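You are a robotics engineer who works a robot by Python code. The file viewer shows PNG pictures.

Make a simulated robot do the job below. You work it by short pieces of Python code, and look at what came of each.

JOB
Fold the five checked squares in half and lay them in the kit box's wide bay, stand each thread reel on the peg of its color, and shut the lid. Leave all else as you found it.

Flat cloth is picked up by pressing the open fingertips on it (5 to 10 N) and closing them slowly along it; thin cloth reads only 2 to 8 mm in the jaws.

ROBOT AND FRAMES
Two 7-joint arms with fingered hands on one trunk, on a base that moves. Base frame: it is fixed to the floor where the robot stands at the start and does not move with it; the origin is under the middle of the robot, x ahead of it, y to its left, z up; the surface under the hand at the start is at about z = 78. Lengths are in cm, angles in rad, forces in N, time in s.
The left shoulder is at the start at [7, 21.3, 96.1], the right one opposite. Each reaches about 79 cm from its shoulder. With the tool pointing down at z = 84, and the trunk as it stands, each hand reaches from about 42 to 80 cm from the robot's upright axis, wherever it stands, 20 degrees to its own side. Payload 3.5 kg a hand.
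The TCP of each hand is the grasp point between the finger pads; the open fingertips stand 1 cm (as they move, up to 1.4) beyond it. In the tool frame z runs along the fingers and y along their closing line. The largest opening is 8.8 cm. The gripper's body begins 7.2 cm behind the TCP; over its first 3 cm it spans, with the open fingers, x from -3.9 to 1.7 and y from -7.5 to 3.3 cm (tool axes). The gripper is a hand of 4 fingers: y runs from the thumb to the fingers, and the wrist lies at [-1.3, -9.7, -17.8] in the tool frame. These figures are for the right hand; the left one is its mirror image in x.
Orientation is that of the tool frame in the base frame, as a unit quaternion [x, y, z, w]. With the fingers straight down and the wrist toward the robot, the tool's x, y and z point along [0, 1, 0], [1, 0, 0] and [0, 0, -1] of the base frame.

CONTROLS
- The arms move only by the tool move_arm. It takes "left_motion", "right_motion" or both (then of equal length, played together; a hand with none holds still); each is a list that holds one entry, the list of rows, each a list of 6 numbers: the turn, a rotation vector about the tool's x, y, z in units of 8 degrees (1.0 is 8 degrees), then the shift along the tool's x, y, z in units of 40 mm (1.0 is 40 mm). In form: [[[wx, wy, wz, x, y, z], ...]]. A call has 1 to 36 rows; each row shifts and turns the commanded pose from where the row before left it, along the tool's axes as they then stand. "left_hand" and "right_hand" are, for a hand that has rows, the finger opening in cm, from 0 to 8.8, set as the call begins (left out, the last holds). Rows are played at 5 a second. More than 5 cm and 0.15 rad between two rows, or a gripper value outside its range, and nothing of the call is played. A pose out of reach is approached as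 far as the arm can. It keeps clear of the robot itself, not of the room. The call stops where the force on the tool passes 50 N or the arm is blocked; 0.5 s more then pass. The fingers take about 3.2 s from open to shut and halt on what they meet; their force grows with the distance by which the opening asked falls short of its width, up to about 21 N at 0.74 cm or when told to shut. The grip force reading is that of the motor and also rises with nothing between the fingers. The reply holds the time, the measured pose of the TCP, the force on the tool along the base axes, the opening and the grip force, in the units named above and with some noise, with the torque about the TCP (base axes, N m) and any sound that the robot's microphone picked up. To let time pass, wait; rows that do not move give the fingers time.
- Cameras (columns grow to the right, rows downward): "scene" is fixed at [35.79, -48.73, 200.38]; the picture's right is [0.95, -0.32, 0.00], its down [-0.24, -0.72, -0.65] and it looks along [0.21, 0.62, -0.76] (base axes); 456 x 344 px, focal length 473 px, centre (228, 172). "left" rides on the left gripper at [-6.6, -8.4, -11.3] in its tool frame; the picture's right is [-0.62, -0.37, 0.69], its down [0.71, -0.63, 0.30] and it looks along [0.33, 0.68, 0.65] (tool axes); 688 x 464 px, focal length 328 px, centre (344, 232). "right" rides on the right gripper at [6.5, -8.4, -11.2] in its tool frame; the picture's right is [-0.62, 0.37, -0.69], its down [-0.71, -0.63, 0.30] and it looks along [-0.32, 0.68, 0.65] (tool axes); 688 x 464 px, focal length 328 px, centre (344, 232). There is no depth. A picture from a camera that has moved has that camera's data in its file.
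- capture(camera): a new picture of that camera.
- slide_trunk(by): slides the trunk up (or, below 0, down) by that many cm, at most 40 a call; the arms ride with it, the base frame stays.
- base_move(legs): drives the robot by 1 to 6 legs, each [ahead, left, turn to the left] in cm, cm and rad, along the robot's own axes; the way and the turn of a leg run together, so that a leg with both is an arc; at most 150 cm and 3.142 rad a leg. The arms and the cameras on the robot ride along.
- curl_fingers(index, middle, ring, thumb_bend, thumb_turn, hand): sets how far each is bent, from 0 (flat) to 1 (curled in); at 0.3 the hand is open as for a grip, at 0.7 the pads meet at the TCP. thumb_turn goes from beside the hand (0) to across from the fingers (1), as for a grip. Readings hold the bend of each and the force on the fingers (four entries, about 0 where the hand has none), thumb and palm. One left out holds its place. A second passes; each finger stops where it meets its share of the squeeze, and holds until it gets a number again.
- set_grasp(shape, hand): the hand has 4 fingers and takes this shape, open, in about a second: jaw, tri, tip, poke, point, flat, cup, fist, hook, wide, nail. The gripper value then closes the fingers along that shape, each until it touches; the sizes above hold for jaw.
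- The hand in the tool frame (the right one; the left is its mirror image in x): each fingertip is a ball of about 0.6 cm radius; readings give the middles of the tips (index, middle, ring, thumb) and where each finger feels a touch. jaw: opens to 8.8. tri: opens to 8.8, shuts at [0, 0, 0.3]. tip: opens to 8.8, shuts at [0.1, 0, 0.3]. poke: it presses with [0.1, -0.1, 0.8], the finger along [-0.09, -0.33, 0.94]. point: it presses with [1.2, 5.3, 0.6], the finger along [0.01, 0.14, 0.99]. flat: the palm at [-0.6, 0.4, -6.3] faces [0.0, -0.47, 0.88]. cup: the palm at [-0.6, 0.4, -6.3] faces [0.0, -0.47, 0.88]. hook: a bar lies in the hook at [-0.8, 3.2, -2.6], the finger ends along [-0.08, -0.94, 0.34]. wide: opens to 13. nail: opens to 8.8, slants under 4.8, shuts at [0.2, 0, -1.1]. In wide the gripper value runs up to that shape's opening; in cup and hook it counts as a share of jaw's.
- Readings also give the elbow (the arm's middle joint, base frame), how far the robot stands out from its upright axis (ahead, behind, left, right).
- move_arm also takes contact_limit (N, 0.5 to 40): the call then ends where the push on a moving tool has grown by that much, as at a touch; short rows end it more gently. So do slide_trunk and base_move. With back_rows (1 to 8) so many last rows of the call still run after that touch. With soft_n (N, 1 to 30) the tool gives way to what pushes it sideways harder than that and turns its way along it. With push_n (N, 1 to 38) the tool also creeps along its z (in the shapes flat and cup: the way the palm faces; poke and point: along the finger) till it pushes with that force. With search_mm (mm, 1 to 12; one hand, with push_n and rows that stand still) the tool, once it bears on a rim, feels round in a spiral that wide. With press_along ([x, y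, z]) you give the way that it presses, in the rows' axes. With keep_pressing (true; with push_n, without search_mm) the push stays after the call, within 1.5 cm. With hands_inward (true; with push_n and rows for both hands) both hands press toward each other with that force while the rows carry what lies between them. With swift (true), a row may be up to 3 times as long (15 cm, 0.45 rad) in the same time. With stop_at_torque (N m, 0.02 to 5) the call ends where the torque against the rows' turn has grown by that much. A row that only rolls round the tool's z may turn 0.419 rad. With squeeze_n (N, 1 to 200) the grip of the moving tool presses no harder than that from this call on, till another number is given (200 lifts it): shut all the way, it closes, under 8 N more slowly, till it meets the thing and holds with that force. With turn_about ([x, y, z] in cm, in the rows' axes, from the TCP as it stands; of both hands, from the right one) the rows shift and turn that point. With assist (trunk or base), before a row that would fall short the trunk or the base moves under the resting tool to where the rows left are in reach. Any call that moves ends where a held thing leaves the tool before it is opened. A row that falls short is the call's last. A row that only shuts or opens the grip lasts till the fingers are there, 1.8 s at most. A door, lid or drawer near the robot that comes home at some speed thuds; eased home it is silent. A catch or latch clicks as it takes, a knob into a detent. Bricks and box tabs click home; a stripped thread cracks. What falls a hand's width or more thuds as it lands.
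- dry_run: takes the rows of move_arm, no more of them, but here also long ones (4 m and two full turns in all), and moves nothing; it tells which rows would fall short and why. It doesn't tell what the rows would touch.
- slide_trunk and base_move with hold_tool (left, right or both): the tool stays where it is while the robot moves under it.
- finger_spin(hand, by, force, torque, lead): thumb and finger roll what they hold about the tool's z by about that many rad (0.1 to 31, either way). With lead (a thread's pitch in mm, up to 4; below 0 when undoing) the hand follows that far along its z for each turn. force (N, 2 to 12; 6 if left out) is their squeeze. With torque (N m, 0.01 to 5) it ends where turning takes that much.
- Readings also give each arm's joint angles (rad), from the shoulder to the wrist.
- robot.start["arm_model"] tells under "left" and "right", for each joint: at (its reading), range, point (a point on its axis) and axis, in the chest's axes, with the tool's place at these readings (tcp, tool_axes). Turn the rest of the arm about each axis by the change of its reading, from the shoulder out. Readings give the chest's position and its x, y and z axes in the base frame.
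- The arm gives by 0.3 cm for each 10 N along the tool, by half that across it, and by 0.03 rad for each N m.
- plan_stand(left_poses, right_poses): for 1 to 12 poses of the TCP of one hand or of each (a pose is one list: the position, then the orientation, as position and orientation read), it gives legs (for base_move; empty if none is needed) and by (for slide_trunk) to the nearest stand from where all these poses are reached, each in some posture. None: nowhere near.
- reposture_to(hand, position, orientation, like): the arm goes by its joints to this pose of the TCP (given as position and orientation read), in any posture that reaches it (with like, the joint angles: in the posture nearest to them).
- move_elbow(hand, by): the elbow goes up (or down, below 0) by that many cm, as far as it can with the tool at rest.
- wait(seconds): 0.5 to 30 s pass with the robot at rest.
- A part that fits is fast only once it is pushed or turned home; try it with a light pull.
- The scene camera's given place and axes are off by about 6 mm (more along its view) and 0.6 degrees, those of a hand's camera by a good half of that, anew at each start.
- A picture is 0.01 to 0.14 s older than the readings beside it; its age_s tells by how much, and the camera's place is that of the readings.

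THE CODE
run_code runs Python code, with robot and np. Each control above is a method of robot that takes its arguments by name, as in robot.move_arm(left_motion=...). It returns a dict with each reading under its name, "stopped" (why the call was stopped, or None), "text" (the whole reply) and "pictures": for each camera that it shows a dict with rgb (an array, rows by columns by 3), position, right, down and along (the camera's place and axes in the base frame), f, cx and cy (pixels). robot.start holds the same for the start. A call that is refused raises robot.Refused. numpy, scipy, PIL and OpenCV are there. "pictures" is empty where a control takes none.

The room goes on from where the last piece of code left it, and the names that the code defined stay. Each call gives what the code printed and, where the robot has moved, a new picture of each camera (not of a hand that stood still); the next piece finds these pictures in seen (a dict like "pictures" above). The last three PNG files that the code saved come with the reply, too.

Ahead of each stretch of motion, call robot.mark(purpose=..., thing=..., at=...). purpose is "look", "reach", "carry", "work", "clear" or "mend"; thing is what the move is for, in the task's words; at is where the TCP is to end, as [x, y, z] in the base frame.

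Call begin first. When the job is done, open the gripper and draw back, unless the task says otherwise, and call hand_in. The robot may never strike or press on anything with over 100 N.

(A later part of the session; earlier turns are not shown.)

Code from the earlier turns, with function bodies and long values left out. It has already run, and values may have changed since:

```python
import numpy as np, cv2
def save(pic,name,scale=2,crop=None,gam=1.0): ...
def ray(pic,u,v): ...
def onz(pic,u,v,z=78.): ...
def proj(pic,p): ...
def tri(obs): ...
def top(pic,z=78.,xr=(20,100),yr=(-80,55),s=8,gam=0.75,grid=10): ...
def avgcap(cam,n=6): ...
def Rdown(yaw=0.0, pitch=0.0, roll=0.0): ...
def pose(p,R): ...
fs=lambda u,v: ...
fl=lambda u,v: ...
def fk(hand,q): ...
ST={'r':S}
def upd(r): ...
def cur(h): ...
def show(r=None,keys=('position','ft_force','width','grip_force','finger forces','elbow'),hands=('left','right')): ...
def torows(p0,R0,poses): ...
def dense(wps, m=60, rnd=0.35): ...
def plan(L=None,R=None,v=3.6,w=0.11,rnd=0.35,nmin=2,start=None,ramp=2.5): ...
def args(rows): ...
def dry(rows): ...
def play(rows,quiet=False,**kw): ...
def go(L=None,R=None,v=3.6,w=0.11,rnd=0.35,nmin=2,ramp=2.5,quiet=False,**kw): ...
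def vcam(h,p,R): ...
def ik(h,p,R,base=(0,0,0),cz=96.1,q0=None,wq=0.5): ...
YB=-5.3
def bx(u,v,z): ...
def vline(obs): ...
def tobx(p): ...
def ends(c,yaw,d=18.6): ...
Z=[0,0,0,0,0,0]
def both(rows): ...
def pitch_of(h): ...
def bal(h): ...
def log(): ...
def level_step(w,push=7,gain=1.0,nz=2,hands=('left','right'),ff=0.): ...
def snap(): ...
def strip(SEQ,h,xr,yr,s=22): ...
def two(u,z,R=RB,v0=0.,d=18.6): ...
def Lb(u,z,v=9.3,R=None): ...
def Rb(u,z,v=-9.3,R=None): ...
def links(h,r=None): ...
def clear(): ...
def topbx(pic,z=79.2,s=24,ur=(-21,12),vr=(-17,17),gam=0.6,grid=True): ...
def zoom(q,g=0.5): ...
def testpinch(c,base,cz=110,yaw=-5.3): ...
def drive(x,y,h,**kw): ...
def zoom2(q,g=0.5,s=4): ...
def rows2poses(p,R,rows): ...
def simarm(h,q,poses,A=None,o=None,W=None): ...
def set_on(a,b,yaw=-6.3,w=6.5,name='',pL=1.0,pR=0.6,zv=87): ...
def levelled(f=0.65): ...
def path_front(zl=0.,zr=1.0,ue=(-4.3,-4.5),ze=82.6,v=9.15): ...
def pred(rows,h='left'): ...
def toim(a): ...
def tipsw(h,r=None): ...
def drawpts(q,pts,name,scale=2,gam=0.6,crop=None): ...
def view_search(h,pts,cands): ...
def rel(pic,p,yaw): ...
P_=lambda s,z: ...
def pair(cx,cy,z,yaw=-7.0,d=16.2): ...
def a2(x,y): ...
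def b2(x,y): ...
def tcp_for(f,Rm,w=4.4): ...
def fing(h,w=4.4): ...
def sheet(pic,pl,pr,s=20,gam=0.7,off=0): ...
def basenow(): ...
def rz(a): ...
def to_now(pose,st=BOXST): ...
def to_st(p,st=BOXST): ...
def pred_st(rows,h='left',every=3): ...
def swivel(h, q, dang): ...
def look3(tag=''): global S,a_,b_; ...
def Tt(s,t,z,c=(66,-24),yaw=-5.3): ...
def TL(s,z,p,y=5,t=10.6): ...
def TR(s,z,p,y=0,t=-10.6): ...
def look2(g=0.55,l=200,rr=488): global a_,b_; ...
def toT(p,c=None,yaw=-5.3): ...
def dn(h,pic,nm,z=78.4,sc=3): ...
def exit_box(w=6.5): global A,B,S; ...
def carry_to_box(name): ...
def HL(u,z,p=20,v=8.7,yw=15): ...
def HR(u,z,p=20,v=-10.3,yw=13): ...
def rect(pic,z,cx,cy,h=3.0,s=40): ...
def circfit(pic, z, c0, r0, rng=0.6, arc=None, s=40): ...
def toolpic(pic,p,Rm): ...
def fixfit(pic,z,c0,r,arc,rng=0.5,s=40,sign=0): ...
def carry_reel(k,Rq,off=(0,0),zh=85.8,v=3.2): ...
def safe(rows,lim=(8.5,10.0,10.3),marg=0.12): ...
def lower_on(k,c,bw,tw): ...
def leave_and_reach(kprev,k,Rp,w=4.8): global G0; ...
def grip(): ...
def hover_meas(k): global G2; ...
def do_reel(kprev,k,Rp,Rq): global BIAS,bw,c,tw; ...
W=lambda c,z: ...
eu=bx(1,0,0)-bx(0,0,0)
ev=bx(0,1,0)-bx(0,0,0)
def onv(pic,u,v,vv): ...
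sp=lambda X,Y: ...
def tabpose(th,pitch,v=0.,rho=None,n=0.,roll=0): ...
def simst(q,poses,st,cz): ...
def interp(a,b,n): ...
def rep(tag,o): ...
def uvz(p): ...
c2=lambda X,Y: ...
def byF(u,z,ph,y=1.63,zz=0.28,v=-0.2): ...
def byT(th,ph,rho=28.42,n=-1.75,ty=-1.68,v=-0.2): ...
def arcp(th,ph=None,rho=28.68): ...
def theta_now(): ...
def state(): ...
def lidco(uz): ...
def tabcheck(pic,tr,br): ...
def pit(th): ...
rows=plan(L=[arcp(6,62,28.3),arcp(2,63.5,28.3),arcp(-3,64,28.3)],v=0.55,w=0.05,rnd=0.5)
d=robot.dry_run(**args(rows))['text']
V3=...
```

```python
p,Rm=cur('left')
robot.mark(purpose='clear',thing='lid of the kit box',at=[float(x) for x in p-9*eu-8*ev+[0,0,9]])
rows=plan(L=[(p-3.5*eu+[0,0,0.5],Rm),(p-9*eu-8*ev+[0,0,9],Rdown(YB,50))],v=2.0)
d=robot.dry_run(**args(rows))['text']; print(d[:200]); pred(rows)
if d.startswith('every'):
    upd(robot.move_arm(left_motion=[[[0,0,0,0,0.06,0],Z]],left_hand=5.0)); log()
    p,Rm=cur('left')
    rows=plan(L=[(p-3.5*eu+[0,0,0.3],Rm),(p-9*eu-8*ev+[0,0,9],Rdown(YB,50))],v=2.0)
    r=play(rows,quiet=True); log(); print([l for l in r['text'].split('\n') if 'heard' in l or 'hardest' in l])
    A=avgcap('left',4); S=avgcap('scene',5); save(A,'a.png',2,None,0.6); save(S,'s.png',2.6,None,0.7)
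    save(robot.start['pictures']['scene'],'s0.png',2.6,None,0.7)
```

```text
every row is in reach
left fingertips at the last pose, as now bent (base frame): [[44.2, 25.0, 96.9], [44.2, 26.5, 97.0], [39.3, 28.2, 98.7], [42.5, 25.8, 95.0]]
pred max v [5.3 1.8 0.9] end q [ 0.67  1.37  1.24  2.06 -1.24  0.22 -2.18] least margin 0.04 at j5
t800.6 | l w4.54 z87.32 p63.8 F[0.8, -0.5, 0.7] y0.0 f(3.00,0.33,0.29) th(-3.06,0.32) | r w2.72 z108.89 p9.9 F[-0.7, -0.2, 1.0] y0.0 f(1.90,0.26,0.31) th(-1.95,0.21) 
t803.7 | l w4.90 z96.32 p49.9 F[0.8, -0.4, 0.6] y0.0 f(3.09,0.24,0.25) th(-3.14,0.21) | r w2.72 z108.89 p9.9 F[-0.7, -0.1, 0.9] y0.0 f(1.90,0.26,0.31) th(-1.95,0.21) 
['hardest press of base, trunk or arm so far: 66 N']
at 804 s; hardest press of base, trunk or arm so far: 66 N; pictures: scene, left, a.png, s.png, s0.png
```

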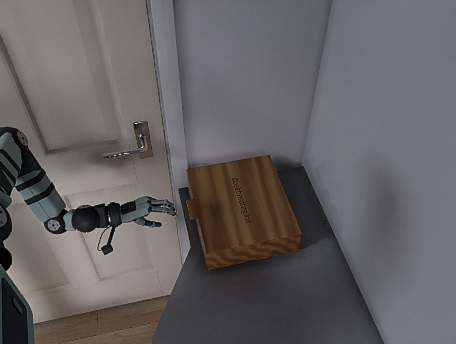

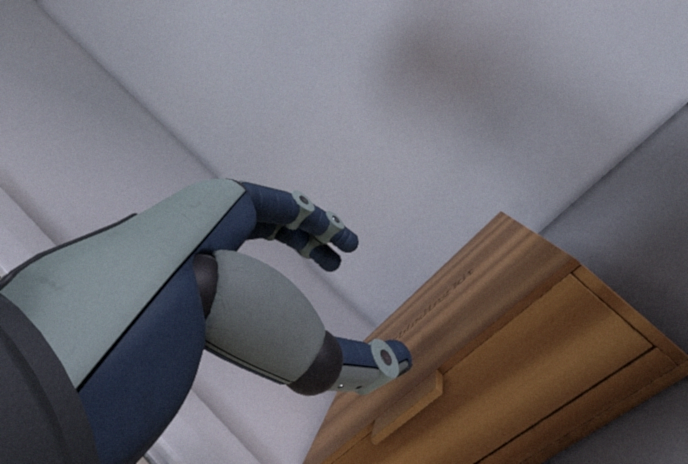

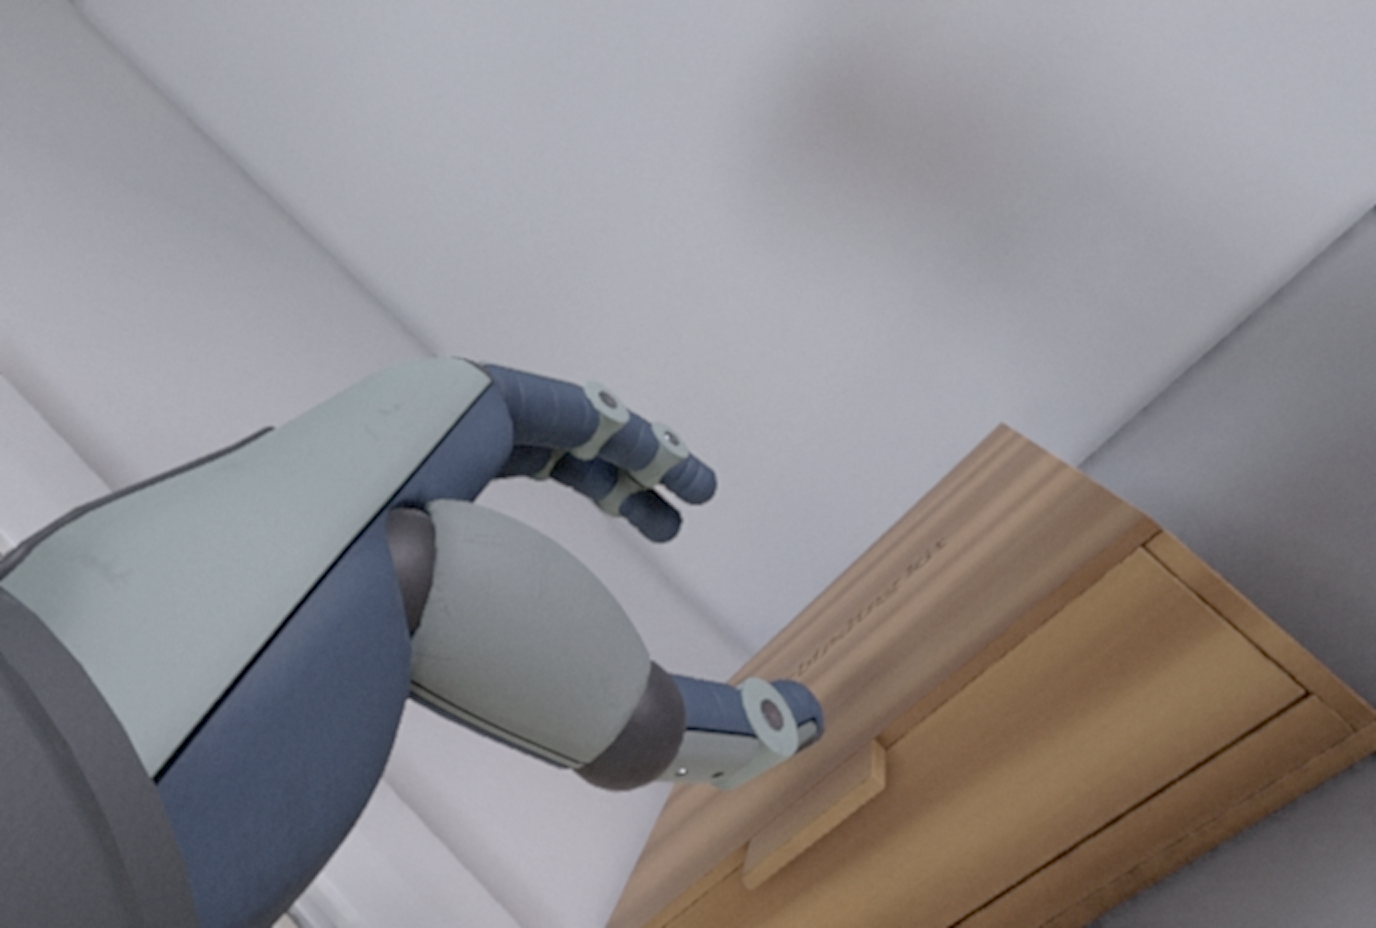

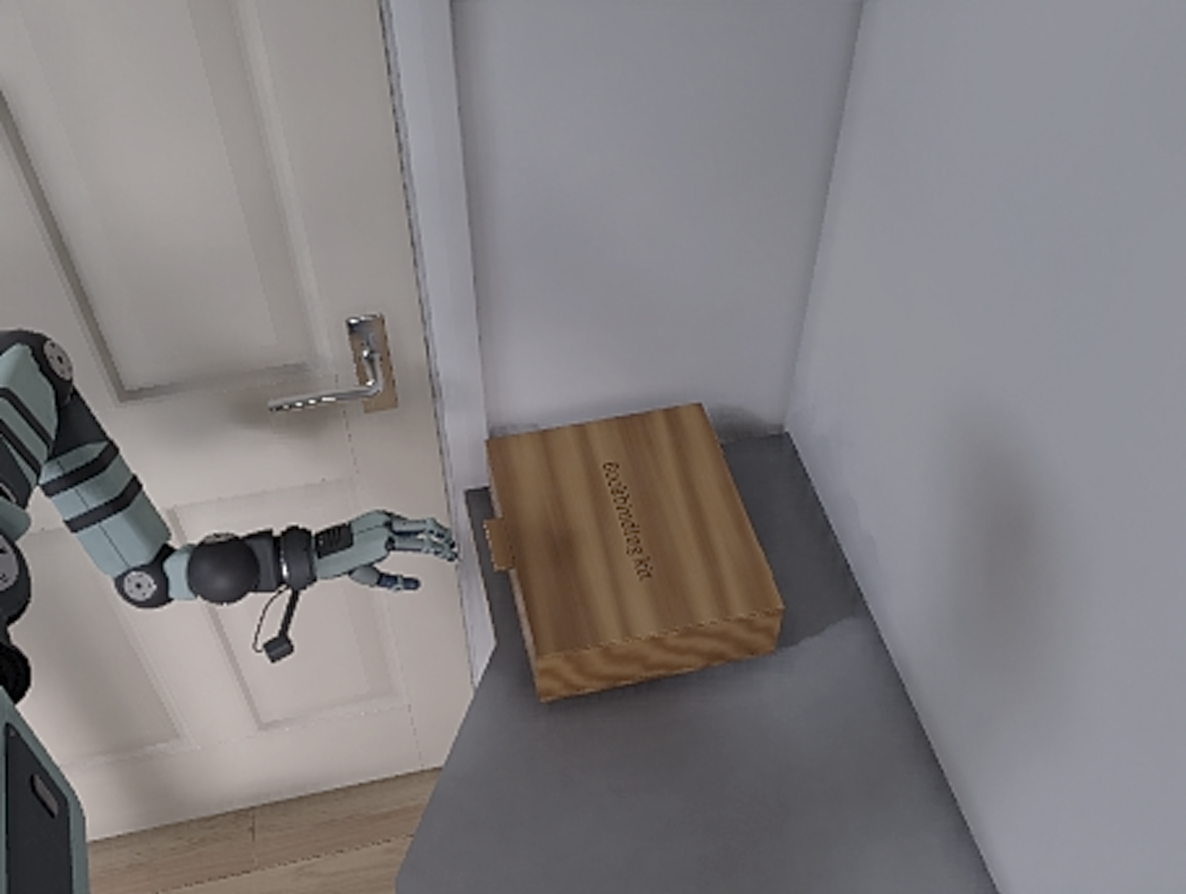

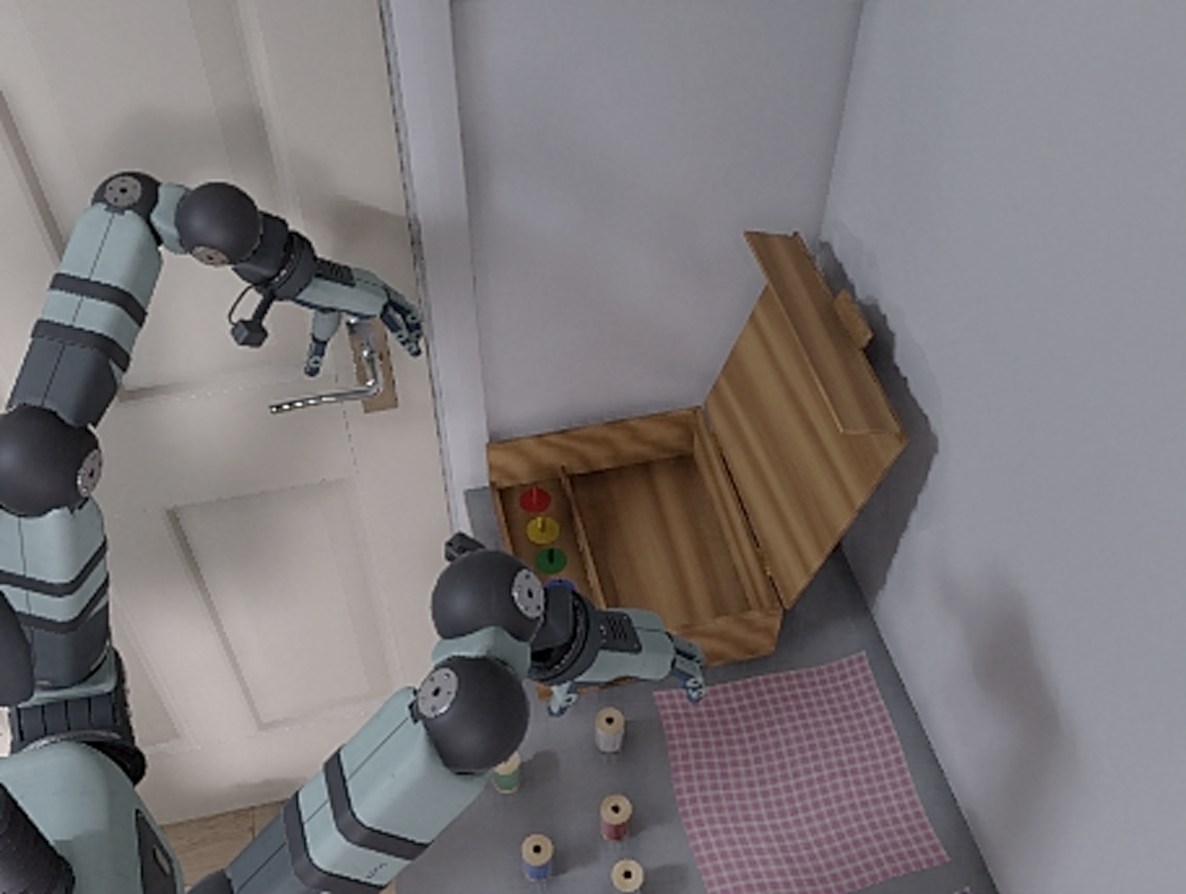

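Request:
hand_in()

```text
Handed in.
```

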